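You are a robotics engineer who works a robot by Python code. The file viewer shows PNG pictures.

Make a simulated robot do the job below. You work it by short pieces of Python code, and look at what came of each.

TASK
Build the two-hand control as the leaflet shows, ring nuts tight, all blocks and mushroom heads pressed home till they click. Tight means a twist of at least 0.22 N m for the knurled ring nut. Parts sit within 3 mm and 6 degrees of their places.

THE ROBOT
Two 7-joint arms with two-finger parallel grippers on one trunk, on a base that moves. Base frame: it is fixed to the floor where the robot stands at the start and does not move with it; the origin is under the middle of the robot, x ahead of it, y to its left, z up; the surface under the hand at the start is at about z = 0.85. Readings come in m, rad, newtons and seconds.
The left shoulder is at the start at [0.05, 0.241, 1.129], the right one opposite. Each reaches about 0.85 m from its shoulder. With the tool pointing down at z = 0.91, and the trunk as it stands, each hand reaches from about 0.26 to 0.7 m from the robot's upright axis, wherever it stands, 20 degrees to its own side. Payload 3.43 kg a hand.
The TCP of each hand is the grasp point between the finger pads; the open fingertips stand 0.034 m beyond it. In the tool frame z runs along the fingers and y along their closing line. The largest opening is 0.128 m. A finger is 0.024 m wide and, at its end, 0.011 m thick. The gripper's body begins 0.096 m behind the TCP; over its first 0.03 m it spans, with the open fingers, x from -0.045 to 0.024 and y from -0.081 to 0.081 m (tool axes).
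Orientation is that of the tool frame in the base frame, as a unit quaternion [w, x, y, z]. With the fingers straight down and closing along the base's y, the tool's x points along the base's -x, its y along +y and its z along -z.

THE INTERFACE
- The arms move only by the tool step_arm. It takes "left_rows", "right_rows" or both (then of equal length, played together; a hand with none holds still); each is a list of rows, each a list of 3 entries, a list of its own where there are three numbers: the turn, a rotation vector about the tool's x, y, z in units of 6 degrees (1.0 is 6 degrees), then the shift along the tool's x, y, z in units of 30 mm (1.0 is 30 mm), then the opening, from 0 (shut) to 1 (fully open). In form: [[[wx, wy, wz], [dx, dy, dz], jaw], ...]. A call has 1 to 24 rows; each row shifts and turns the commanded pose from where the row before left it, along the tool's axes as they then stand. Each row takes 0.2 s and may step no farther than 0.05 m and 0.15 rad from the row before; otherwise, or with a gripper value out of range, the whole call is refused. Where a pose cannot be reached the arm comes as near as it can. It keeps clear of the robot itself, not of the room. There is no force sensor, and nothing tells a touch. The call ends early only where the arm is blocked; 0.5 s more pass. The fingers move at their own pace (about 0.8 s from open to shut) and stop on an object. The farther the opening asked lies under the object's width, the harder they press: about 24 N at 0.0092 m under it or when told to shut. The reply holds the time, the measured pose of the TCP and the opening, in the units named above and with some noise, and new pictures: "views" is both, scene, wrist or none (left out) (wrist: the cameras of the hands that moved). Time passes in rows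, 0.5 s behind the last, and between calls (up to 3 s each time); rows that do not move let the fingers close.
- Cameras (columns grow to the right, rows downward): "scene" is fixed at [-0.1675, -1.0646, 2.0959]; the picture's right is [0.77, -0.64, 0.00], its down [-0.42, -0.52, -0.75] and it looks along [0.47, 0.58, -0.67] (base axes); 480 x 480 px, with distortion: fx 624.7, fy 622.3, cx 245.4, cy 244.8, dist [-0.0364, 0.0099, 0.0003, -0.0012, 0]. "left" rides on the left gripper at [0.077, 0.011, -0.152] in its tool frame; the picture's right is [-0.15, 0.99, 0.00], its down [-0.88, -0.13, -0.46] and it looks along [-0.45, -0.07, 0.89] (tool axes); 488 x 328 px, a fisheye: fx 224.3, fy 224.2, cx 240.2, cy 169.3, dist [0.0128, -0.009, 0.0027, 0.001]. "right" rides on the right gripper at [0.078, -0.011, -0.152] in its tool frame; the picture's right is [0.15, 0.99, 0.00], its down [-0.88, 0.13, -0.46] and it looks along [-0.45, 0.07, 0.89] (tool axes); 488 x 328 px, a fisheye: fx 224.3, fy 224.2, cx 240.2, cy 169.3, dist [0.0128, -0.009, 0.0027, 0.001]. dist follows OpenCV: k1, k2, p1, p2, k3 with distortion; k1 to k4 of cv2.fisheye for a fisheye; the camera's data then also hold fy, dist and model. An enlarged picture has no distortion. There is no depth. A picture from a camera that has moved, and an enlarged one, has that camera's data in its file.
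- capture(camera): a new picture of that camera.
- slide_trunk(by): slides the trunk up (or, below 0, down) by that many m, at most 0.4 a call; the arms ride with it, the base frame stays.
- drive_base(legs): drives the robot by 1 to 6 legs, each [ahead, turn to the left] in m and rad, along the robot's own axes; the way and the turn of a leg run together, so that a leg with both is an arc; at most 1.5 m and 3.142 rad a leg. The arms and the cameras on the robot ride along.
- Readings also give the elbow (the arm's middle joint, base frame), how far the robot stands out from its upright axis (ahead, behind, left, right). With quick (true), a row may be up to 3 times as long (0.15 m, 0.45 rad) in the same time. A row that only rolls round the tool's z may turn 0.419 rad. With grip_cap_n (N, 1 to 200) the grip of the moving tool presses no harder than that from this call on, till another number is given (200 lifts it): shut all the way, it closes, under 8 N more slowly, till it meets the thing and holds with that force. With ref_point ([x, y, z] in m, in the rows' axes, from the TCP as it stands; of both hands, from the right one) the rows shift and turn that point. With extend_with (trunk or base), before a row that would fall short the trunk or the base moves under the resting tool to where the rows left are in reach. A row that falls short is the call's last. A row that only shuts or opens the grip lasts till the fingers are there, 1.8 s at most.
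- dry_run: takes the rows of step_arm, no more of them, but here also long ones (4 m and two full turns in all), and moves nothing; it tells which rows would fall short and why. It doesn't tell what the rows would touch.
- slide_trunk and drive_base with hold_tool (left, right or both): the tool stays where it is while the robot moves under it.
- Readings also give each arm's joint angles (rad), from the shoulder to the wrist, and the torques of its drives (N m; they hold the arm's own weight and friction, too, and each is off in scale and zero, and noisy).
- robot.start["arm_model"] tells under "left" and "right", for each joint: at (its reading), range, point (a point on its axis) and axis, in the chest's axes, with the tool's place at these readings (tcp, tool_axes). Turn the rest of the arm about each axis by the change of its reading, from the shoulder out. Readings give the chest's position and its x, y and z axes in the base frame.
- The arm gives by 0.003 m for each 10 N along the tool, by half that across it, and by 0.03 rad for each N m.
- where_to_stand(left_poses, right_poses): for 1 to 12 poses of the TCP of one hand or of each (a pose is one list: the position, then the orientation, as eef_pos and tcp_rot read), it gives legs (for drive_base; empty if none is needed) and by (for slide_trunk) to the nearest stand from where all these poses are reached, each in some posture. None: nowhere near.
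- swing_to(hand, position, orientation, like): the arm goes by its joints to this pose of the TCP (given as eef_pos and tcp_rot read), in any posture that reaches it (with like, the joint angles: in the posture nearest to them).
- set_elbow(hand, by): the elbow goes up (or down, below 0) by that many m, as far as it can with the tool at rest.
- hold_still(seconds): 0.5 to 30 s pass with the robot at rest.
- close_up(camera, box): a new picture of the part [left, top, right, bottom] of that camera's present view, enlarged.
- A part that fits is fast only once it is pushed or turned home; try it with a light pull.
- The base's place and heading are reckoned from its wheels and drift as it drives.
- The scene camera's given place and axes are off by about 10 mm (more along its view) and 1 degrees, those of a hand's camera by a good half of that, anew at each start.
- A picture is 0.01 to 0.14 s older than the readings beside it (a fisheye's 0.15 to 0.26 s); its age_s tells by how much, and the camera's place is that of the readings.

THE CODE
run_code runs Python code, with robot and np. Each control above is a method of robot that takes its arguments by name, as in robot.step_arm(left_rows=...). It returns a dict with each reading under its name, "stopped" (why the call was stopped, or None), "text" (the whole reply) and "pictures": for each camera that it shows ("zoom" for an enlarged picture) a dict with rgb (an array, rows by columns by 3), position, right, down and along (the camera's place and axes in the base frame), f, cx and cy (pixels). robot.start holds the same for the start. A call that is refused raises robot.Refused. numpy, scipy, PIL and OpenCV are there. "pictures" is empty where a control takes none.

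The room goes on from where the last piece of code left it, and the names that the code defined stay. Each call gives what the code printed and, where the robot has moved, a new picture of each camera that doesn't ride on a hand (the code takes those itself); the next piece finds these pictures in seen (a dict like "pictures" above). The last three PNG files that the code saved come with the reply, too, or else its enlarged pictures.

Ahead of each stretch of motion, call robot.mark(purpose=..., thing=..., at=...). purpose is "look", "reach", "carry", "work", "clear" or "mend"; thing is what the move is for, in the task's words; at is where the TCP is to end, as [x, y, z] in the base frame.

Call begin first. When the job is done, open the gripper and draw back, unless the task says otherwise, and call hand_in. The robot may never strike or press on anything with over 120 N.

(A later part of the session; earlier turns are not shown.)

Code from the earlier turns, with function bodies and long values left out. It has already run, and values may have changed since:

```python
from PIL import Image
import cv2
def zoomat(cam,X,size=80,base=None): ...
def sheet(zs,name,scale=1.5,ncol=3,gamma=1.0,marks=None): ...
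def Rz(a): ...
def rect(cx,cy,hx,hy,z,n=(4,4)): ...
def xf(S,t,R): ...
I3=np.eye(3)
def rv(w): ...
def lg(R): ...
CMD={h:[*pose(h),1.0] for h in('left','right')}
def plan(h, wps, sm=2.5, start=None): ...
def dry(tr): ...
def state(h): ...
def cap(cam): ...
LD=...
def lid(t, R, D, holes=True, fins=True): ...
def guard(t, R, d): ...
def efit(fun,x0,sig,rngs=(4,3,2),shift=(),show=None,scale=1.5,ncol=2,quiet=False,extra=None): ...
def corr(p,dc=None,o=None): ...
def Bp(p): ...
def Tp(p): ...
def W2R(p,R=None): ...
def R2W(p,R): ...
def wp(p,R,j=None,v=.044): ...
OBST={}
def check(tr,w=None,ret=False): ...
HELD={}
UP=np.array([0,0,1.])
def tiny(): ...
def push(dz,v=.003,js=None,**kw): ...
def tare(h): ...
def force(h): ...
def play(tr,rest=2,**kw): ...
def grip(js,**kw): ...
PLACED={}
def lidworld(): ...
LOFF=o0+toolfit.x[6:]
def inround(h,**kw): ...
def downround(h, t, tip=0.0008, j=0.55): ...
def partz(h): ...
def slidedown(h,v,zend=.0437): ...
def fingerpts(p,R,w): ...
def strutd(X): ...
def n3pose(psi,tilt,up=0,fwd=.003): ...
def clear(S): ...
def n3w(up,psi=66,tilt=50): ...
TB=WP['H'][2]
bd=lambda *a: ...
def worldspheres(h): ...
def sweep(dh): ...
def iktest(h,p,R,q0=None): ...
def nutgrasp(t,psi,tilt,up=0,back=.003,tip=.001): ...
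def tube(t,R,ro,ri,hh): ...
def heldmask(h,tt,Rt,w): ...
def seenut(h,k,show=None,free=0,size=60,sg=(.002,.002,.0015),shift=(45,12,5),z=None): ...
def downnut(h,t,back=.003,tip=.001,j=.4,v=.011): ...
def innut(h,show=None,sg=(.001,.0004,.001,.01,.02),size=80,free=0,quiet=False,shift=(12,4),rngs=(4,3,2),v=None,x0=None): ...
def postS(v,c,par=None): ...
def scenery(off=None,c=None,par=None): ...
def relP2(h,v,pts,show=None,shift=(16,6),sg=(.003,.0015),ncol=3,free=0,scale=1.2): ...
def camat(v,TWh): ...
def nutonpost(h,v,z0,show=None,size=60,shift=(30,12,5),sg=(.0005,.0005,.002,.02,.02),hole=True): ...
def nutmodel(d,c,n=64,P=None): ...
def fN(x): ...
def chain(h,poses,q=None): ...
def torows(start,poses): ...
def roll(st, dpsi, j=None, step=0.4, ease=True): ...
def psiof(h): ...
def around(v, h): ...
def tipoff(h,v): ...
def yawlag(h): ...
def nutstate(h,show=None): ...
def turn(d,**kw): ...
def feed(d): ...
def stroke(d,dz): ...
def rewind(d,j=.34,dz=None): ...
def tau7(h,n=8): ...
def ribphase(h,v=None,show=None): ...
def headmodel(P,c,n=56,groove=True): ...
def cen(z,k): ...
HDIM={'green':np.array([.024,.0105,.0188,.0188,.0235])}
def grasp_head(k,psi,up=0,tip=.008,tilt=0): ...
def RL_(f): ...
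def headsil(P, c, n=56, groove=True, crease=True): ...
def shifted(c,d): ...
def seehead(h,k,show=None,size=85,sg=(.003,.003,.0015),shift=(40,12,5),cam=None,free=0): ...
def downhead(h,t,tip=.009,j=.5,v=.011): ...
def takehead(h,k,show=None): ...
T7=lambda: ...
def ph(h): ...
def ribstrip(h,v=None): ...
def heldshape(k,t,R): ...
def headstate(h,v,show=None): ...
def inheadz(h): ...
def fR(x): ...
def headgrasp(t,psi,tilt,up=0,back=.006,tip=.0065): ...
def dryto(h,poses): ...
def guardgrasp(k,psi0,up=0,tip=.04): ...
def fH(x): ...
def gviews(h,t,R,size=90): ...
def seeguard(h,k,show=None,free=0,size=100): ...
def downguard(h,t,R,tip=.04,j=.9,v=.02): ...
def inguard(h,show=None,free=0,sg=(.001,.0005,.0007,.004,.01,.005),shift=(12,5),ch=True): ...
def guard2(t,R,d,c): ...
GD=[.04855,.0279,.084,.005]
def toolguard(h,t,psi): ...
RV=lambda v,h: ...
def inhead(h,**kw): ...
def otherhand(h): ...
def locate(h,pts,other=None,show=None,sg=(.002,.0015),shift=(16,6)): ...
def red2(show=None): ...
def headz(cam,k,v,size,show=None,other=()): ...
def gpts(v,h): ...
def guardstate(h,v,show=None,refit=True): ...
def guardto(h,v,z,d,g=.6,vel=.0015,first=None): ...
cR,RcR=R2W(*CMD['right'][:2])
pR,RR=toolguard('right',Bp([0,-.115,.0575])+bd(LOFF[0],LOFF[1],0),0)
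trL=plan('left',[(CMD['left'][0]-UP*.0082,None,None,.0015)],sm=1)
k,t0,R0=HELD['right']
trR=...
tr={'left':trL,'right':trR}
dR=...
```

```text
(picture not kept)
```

```python
HELD['right'][1]=np.array([.0003,.00005,.0732]); dR=guardstate('right',-.115,refit=False)
tare('right'); play({'right':guardto('right',-.115,.0490,dR,g=.55,vel=.0015,first=.0003)}); dR=guardstate('right',-.115,'b.png',refit=False)
if dR[2]<.0512 and force('right')[2]<3:
    push({'right':-(dR[2]-.0437)-.0018},v=.0015); dR=guardstate('right',-.115,'b.png',refit=False)
```

```text
right guard2 vs slots [ 0.59  0.67 54.26] yaw mrad -0.2 up [-2.  2.] in hand [ 0.3   0.05 73.2 ] F [-0.4  0.2  0.4] err z -0.60 fix [ 0.8 -0.7 -1.1  2.8  2.   1.5]
right guard2 vs slots [ 0.58 -0.22 47.38] yaw mrad 1.6 up [-1.  0.] in hand [ 0.3   0.05 73.2 ] F [-1.9  0.2 -0.7] err z -1.30 fix [ 2.  -0.8  1.   1.1  1.   0.6]
right guard2 vs slots [ 0.54  0.16 44.44] yaw mrad 1.5 up [ 3. -3.] in hand [ 0.3   0.05 73.2 ] F [-2.  -2.2  8.2] err z 2.70 fix [-0.5  0.2 -1.   1.4  0.1 -0.9]
at 444 s; pictures: scene, b.png
```

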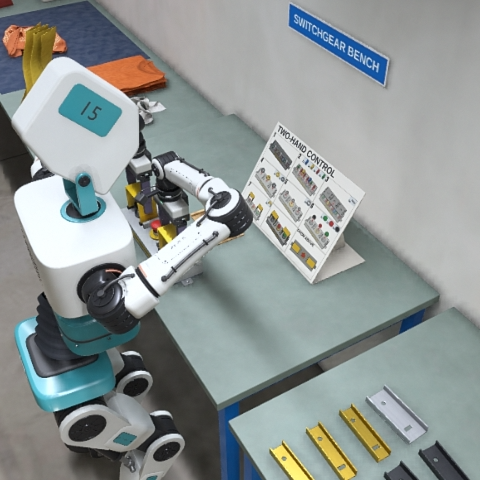

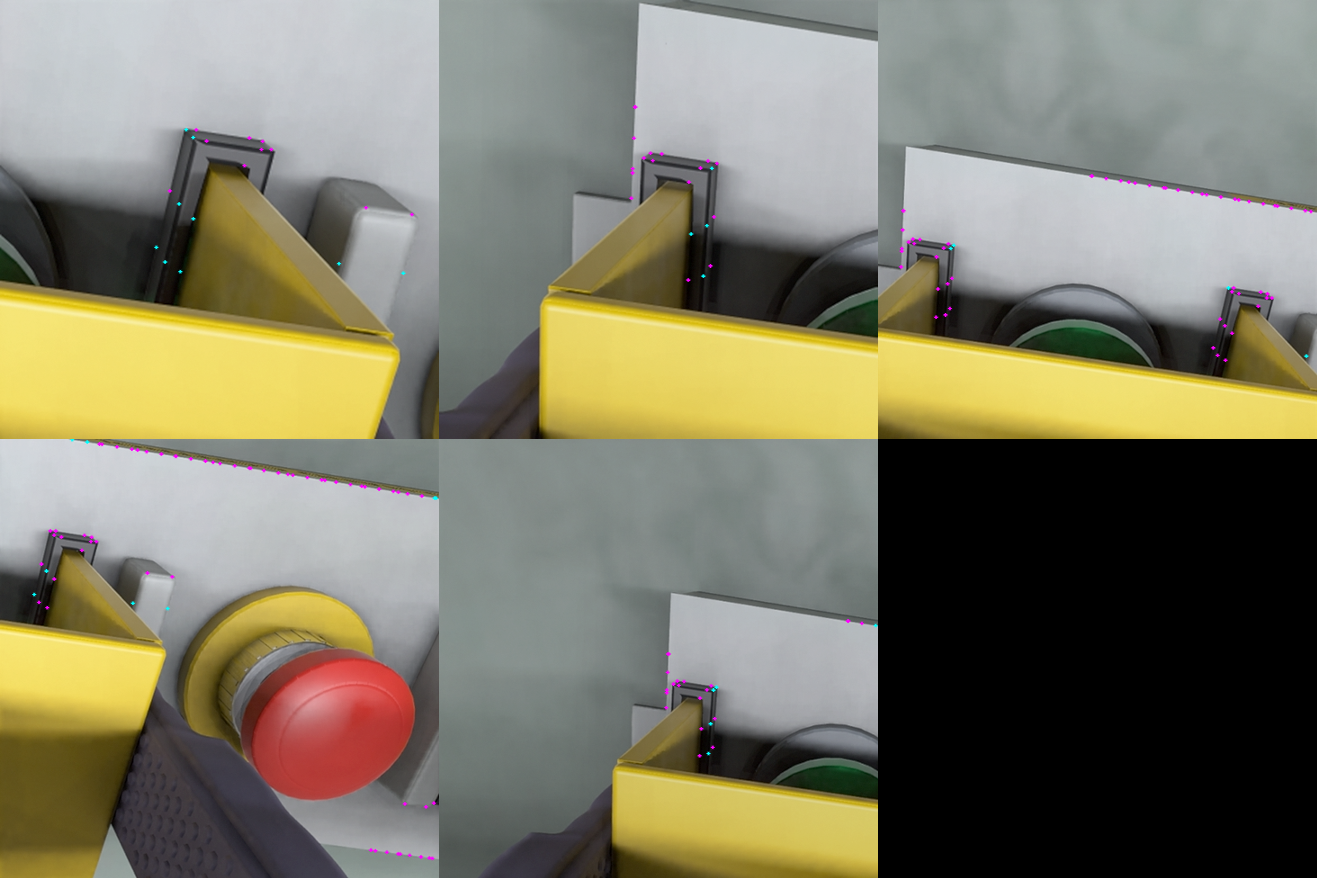

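```python
push({'right':.0023},v=.0012)
cL,RcL=R2W(*CMD['left'][:2]); cR,RcR=R2W(*CMD['right'][:2])
OBST['gL']=(Bp([0,.115,.086]),Rz(TB),np.array([.028,.0486,.042])); OBST['gR']=(Bp([0,-.115,.086]),Rz(TB),np.array([.028,.0486,.042]))
pL=Bp([.03,.29,.205]); pR=Bp([.06,-.36,.205])
trL=plan('left',[wp(cL+UP*.078,None,.88,.018),wp(pL,None,.88,.035)],start=[CMD['left'][0],CMD['left'][1],.88],sm=2)
trR=plan('right',[wp(cR+UP*.078,None,.88,.018),wp(pR,None,.88,.04)],start=[CMD['right'][0],CMD['right'][1],.88],sm=2)
tr={'left':trL,'right':trR}; check(tr)
for t in trR[:8]: print((Tp(R2W(t[0],t[1])[0])-[0,0,.034]).round(3),end=' ')
```

```text
rows 13 near: {'left housing': '0.044@0', 'left hL': '0.024@0', 'left hM': '0.021@0', 'left gL': '-0.000@2', 'right housing': '0.043@0', 'right hR': '0.024@0', 'right hM': '0.021@0', 'right gR': '-0.001@0'}
left ik err 0.0104 q end [ 2.97  1.49 -2.5   1.81  1.77 -2.01  0.35] q7 range 0.35 1.05
right ik err 0.0000 q end [ 2.06  0.73 -1.6   1.95  2.02 -1.71  1.2 ] q7 range 1.2 1.67
left hand would fall short: row 10, 11, 12 (row 10: joint 1, 6 at its end (1 is at the shoulder); short by 0.022 m and 0.0 rad; another posture of the arm reaches the last pose; with extend_with the robot looks for a place from which the rows are in reach)
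[-0.    -0.115  0.089] [-0.    -0.115  0.102] [-0.    -0.115  0.119] [-0.    -0.115  0.136] [ 0.    -0.118  0.153] [ 0.005 -0.137  0.162] [ 0.014 -0.172  0.164] [ 0.023 -0.21   0.166]
at 445 s; pictures: scene
```

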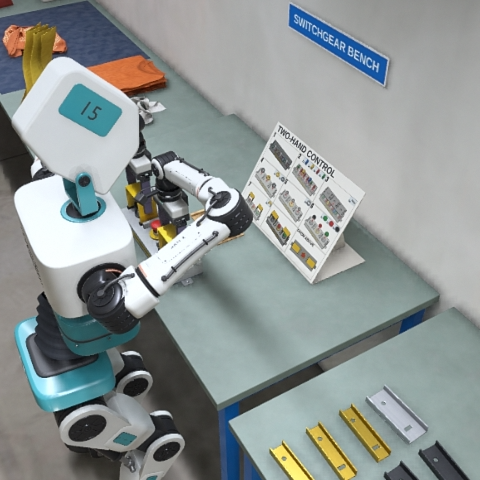

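```python
pL=Bp([.15,.26,.185])
trL=plan('left',[wp(cL+UP*.062,None,.88,.016),wp(cL+bd(.07,.005,.066),None,.88,.03),wp(pL,None,.88,.035)],start=[CMD['left'][0],CMD['left'][1],.88],sm=2)
tr={'left':trL,'right':trR}; check(tr)
for t in trL[:9]: print((Tp(R2W(t[0],t[1])[0])-[0,0,.034]).round(3),end=' ')
if 'every row' in dry(tr):
    robot.mark(purpose='clear',thing='yellow guards',at=W2R(pL)[0].tolist())
    grip({'left':.88,'right':.88},grip_cap_n=200); HELD['left']=HELD['right']=None; play(tr); state('left'); state('right')
    b=cap('scene'); sheet([zoomat('scene',Bp([0,0,.06]),125,b),zoomat('scene',Bp([0,.115,.08]),55,b),zoomat('scene',Bp([0,-.115,.08]),55,b)],'a.png',1.25,3)
    Image.fromarray(np.hstack([cv2.resize(cap(h)['rgb'],None,fx=1.8,fy=1.8,interpolation=cv2.INTER_CUBIC) for h in('left','right')])).save('b.png')
```

```text
rows 13 near: {'left housing': '0.044@0', 'left hL': '0.024@0', 'left hM': '0.021@0', 'left gL': '-0.000@2', 'right housing': '0.043@0', 'right hR': '0.024@0', 'right hM': '0.021@0', 'right gR': '-0.001@0'}
left ik err 0.0000 q end [ 1.84  1.21 -1.46  1.49  1.64 -1.94  0.34] q7 range 0.34 1.04
right ik err 0.0000 q end [ 2.06  0.73 -1.6   1.95  2.02 -1.71  1.2 ] q7 range 1.2 1.67
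every row is in reach
[-0.003  0.115  0.089] [-0.003  0.115  0.101] [-0.003  0.115  0.117] [-0.003  0.115  0.133] [0.005 0.116 0.145] [0.029 0.117 0.149] [0.057 0.123 0.151] [0.079 0.142 0.151] [0.097 0.171 0.151] left p [0.723  0.4159 1.0357] err mm [-0.01  3.52 -0.2 ] rot mrad [-1.6  2.1  2.6] w 0.1126 q [ 1.81  1.23 -1.43  1.49  1.63 -1.95  0.33] tau [10.36 -2.01  6.    0.29 -0.11 -0.01 -0.02]
right p [ 0.5356 -0.1855  1.0537] err mm [-0.79  0.13 -2.27] rot mrad [-2.3  0.8 -0.2] w 0.1129 q [ 2.06  0.73 -1.61  1.96  2.02 -1.7   1.21] tau [11.85 -0.37  5.71 -1.53  0.06 -0.11  0.08]
at 449 s; pictures: scene, a.png, b.png
```

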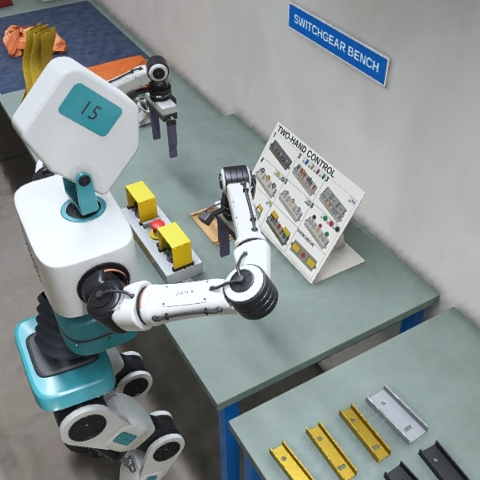

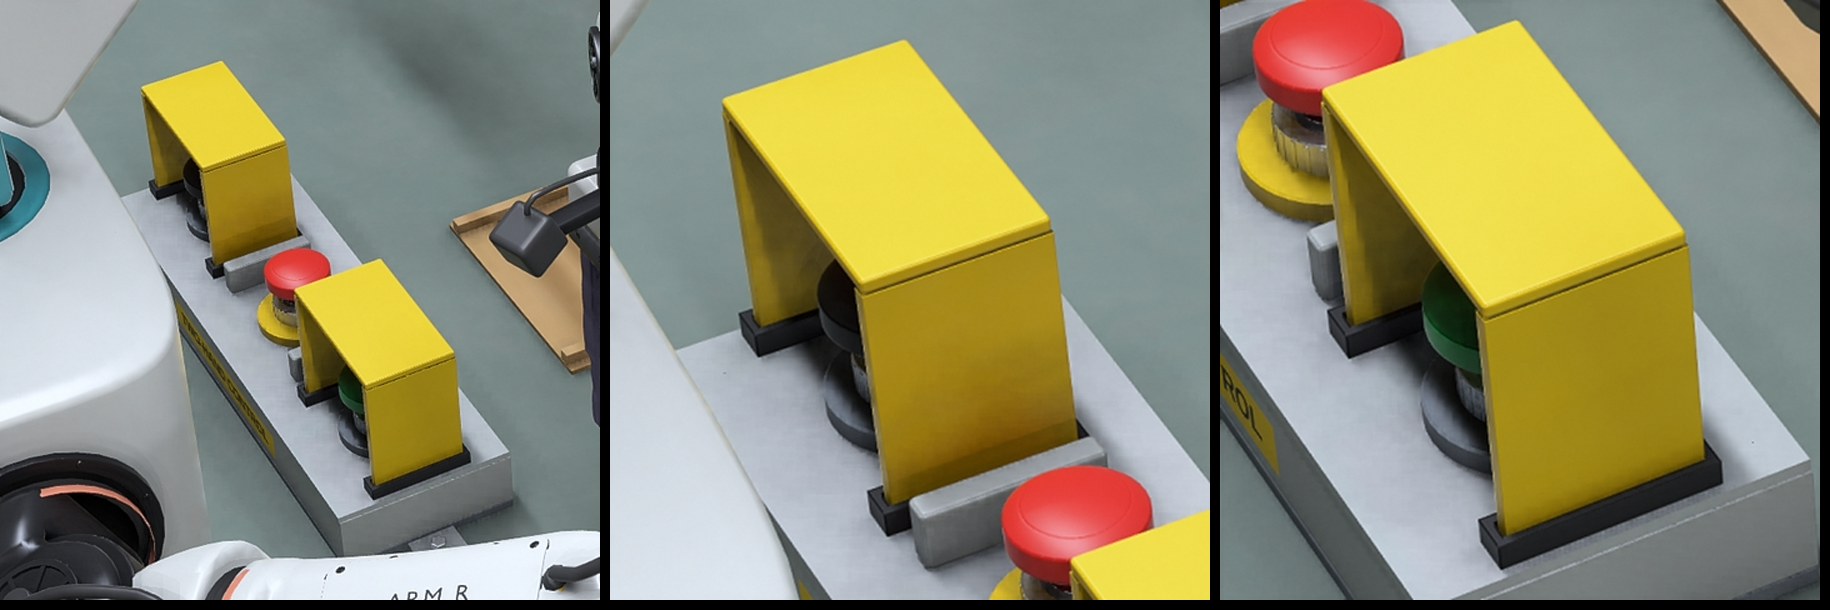

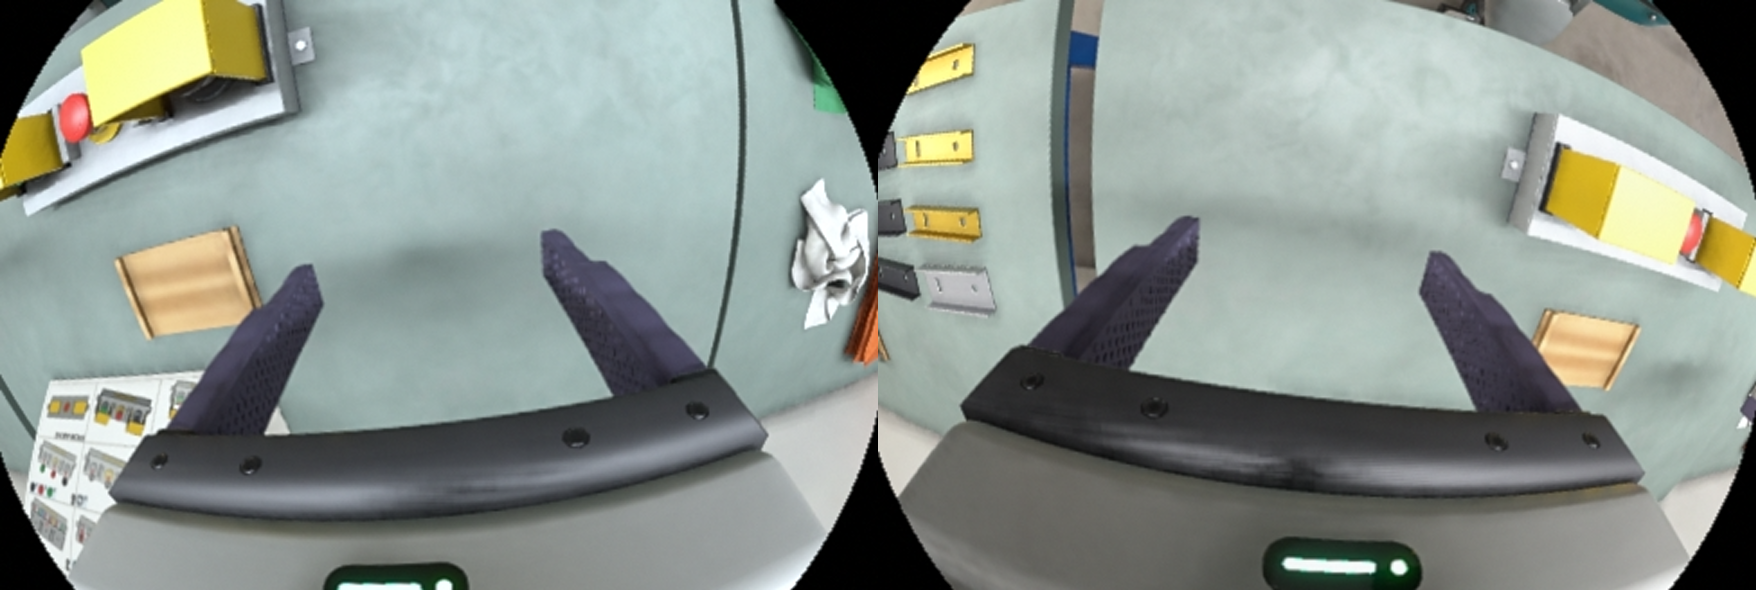

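```python
PLACED[(.115,'guard')]=PLACED[(-.115,'guard')]=.0437
b=cap('scene'); vs=[zoomat('scene',Bp([0,v,.08]),60,b) for v in(.115,0,-.115)]; c0=[corr(v) for v in vs]
def fF(x):
    S,occ=lid(*lidworld(),LD,holes=False); S=np.vstack([S,xf(rect(0,0,LD['la'],LD['lb'],0,(16,60)),*lidworld())]); Sg=[]; og=[]
    for i,v in enumerate((.115,-.115)):
        s,o_=guard(Bp([LOFF[0],v+LOFF[1],.0437+x[3+i]]),Rz(TB+np.pi/2),GD); Sg.append(s); og+=o_
    t=Bp([0,0,.064+x[5]]); Sh=xf(headsil(HDIM['red'],c0[1]['position']-t),t,I3); oc=occ+og+[('c',Bp([0,v,0]),I3,r,.076,.084) for v,r in((0,.0195),(.115,.024),(-.115,.024))]
    return [(v,shifted(c,x[:3]),np.vstack([S]+Sg+[Sh]),oc) for v,c in zip(vs,c0)]
x=efit(fF,np.zeros(6),[.002]*6,shift=(12,5),show='a.png',ncol=3,scale=1.2); print('guards above the lid mm',(x[3:5]*1e3).round(2),'red head z',64+x[5]*1e3,(efit.sd*1e3).round(2))
s0=robot.start['pictures']['scene']['rgb']; Image.fromarray(np.hstack([cv2.resize(a,None,fx=1.8,fy=1.8,interpolation=cv2.INTER_CUBIC) for a in(s0,b['rgb'])])).save('b.png')
```

```text
fit 244:0.36/90% 286:0.22/94% 262:0.25/91%
guards above the lid mm [-0.    0.56] red head z 64.38393235962076 [0.22 0.39 0.39 0.14 0.12 0.08]
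at 449 s; pictures: a.png, b.png
```

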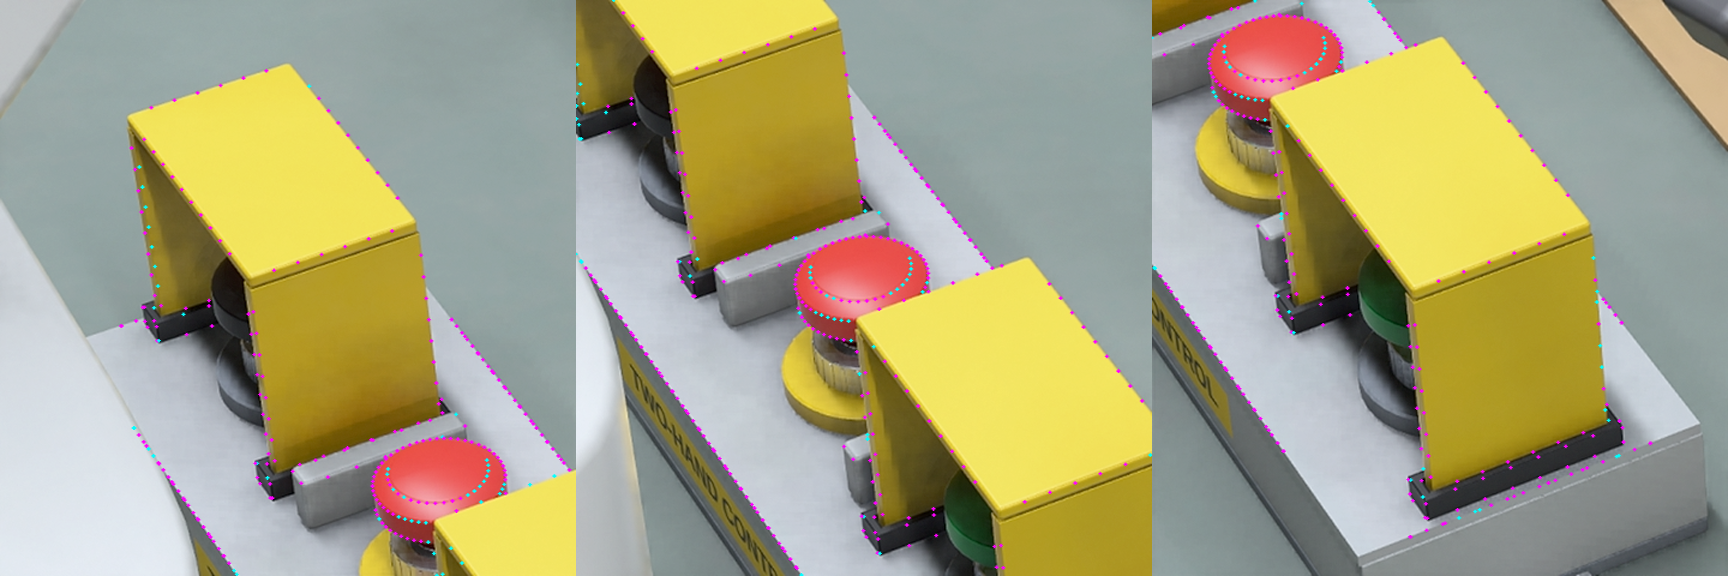

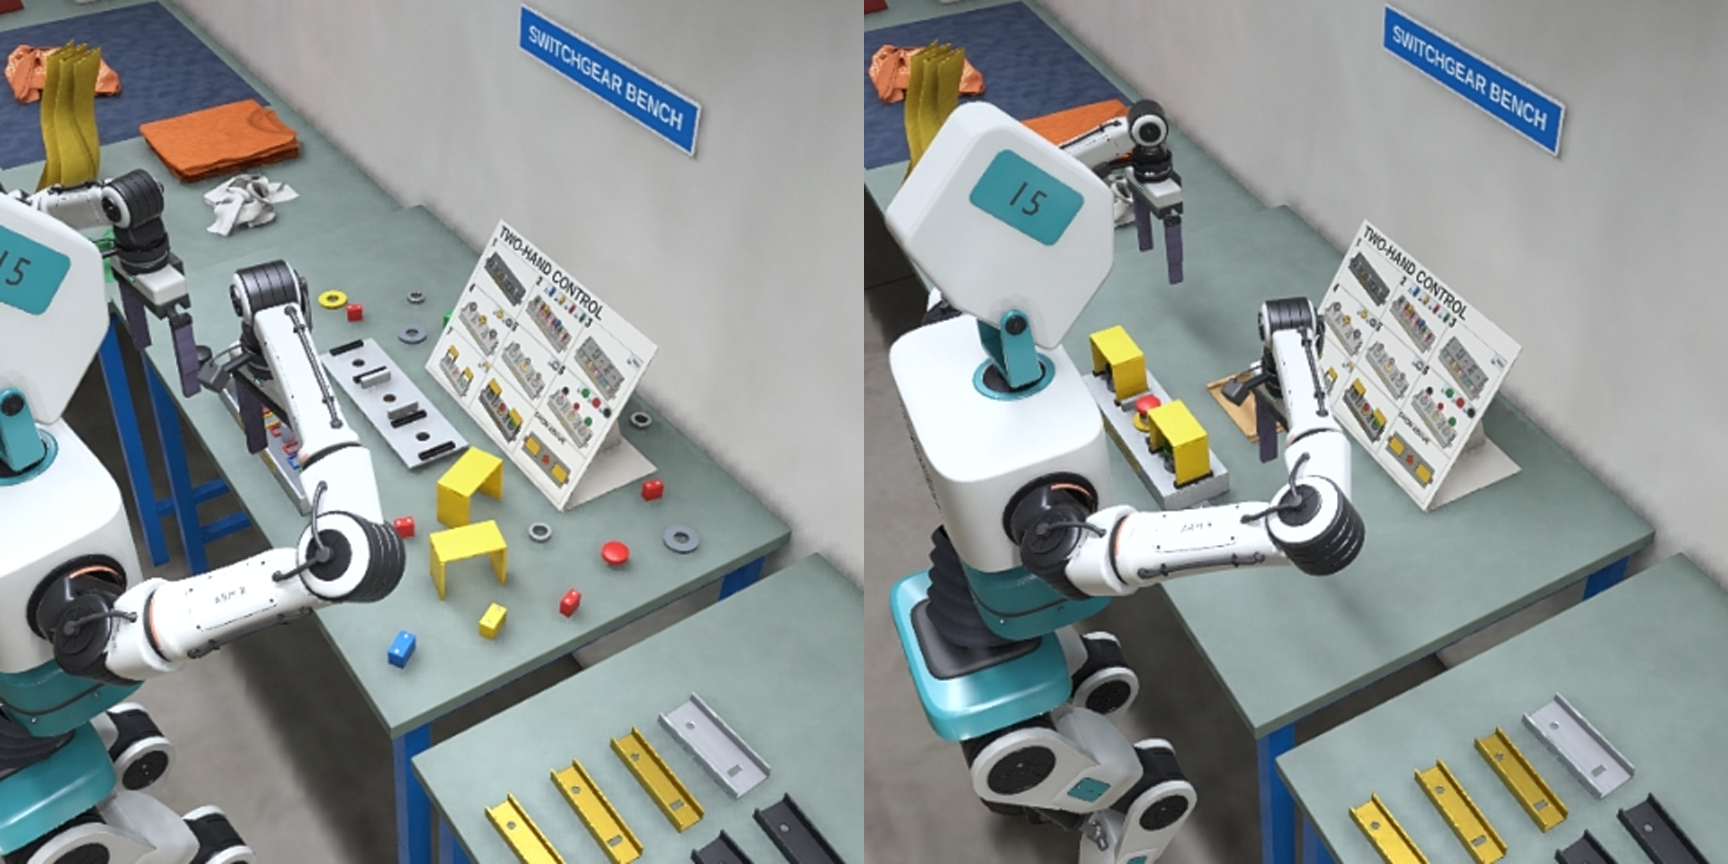

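Request:
hand_in()

```text
Handed in.
```

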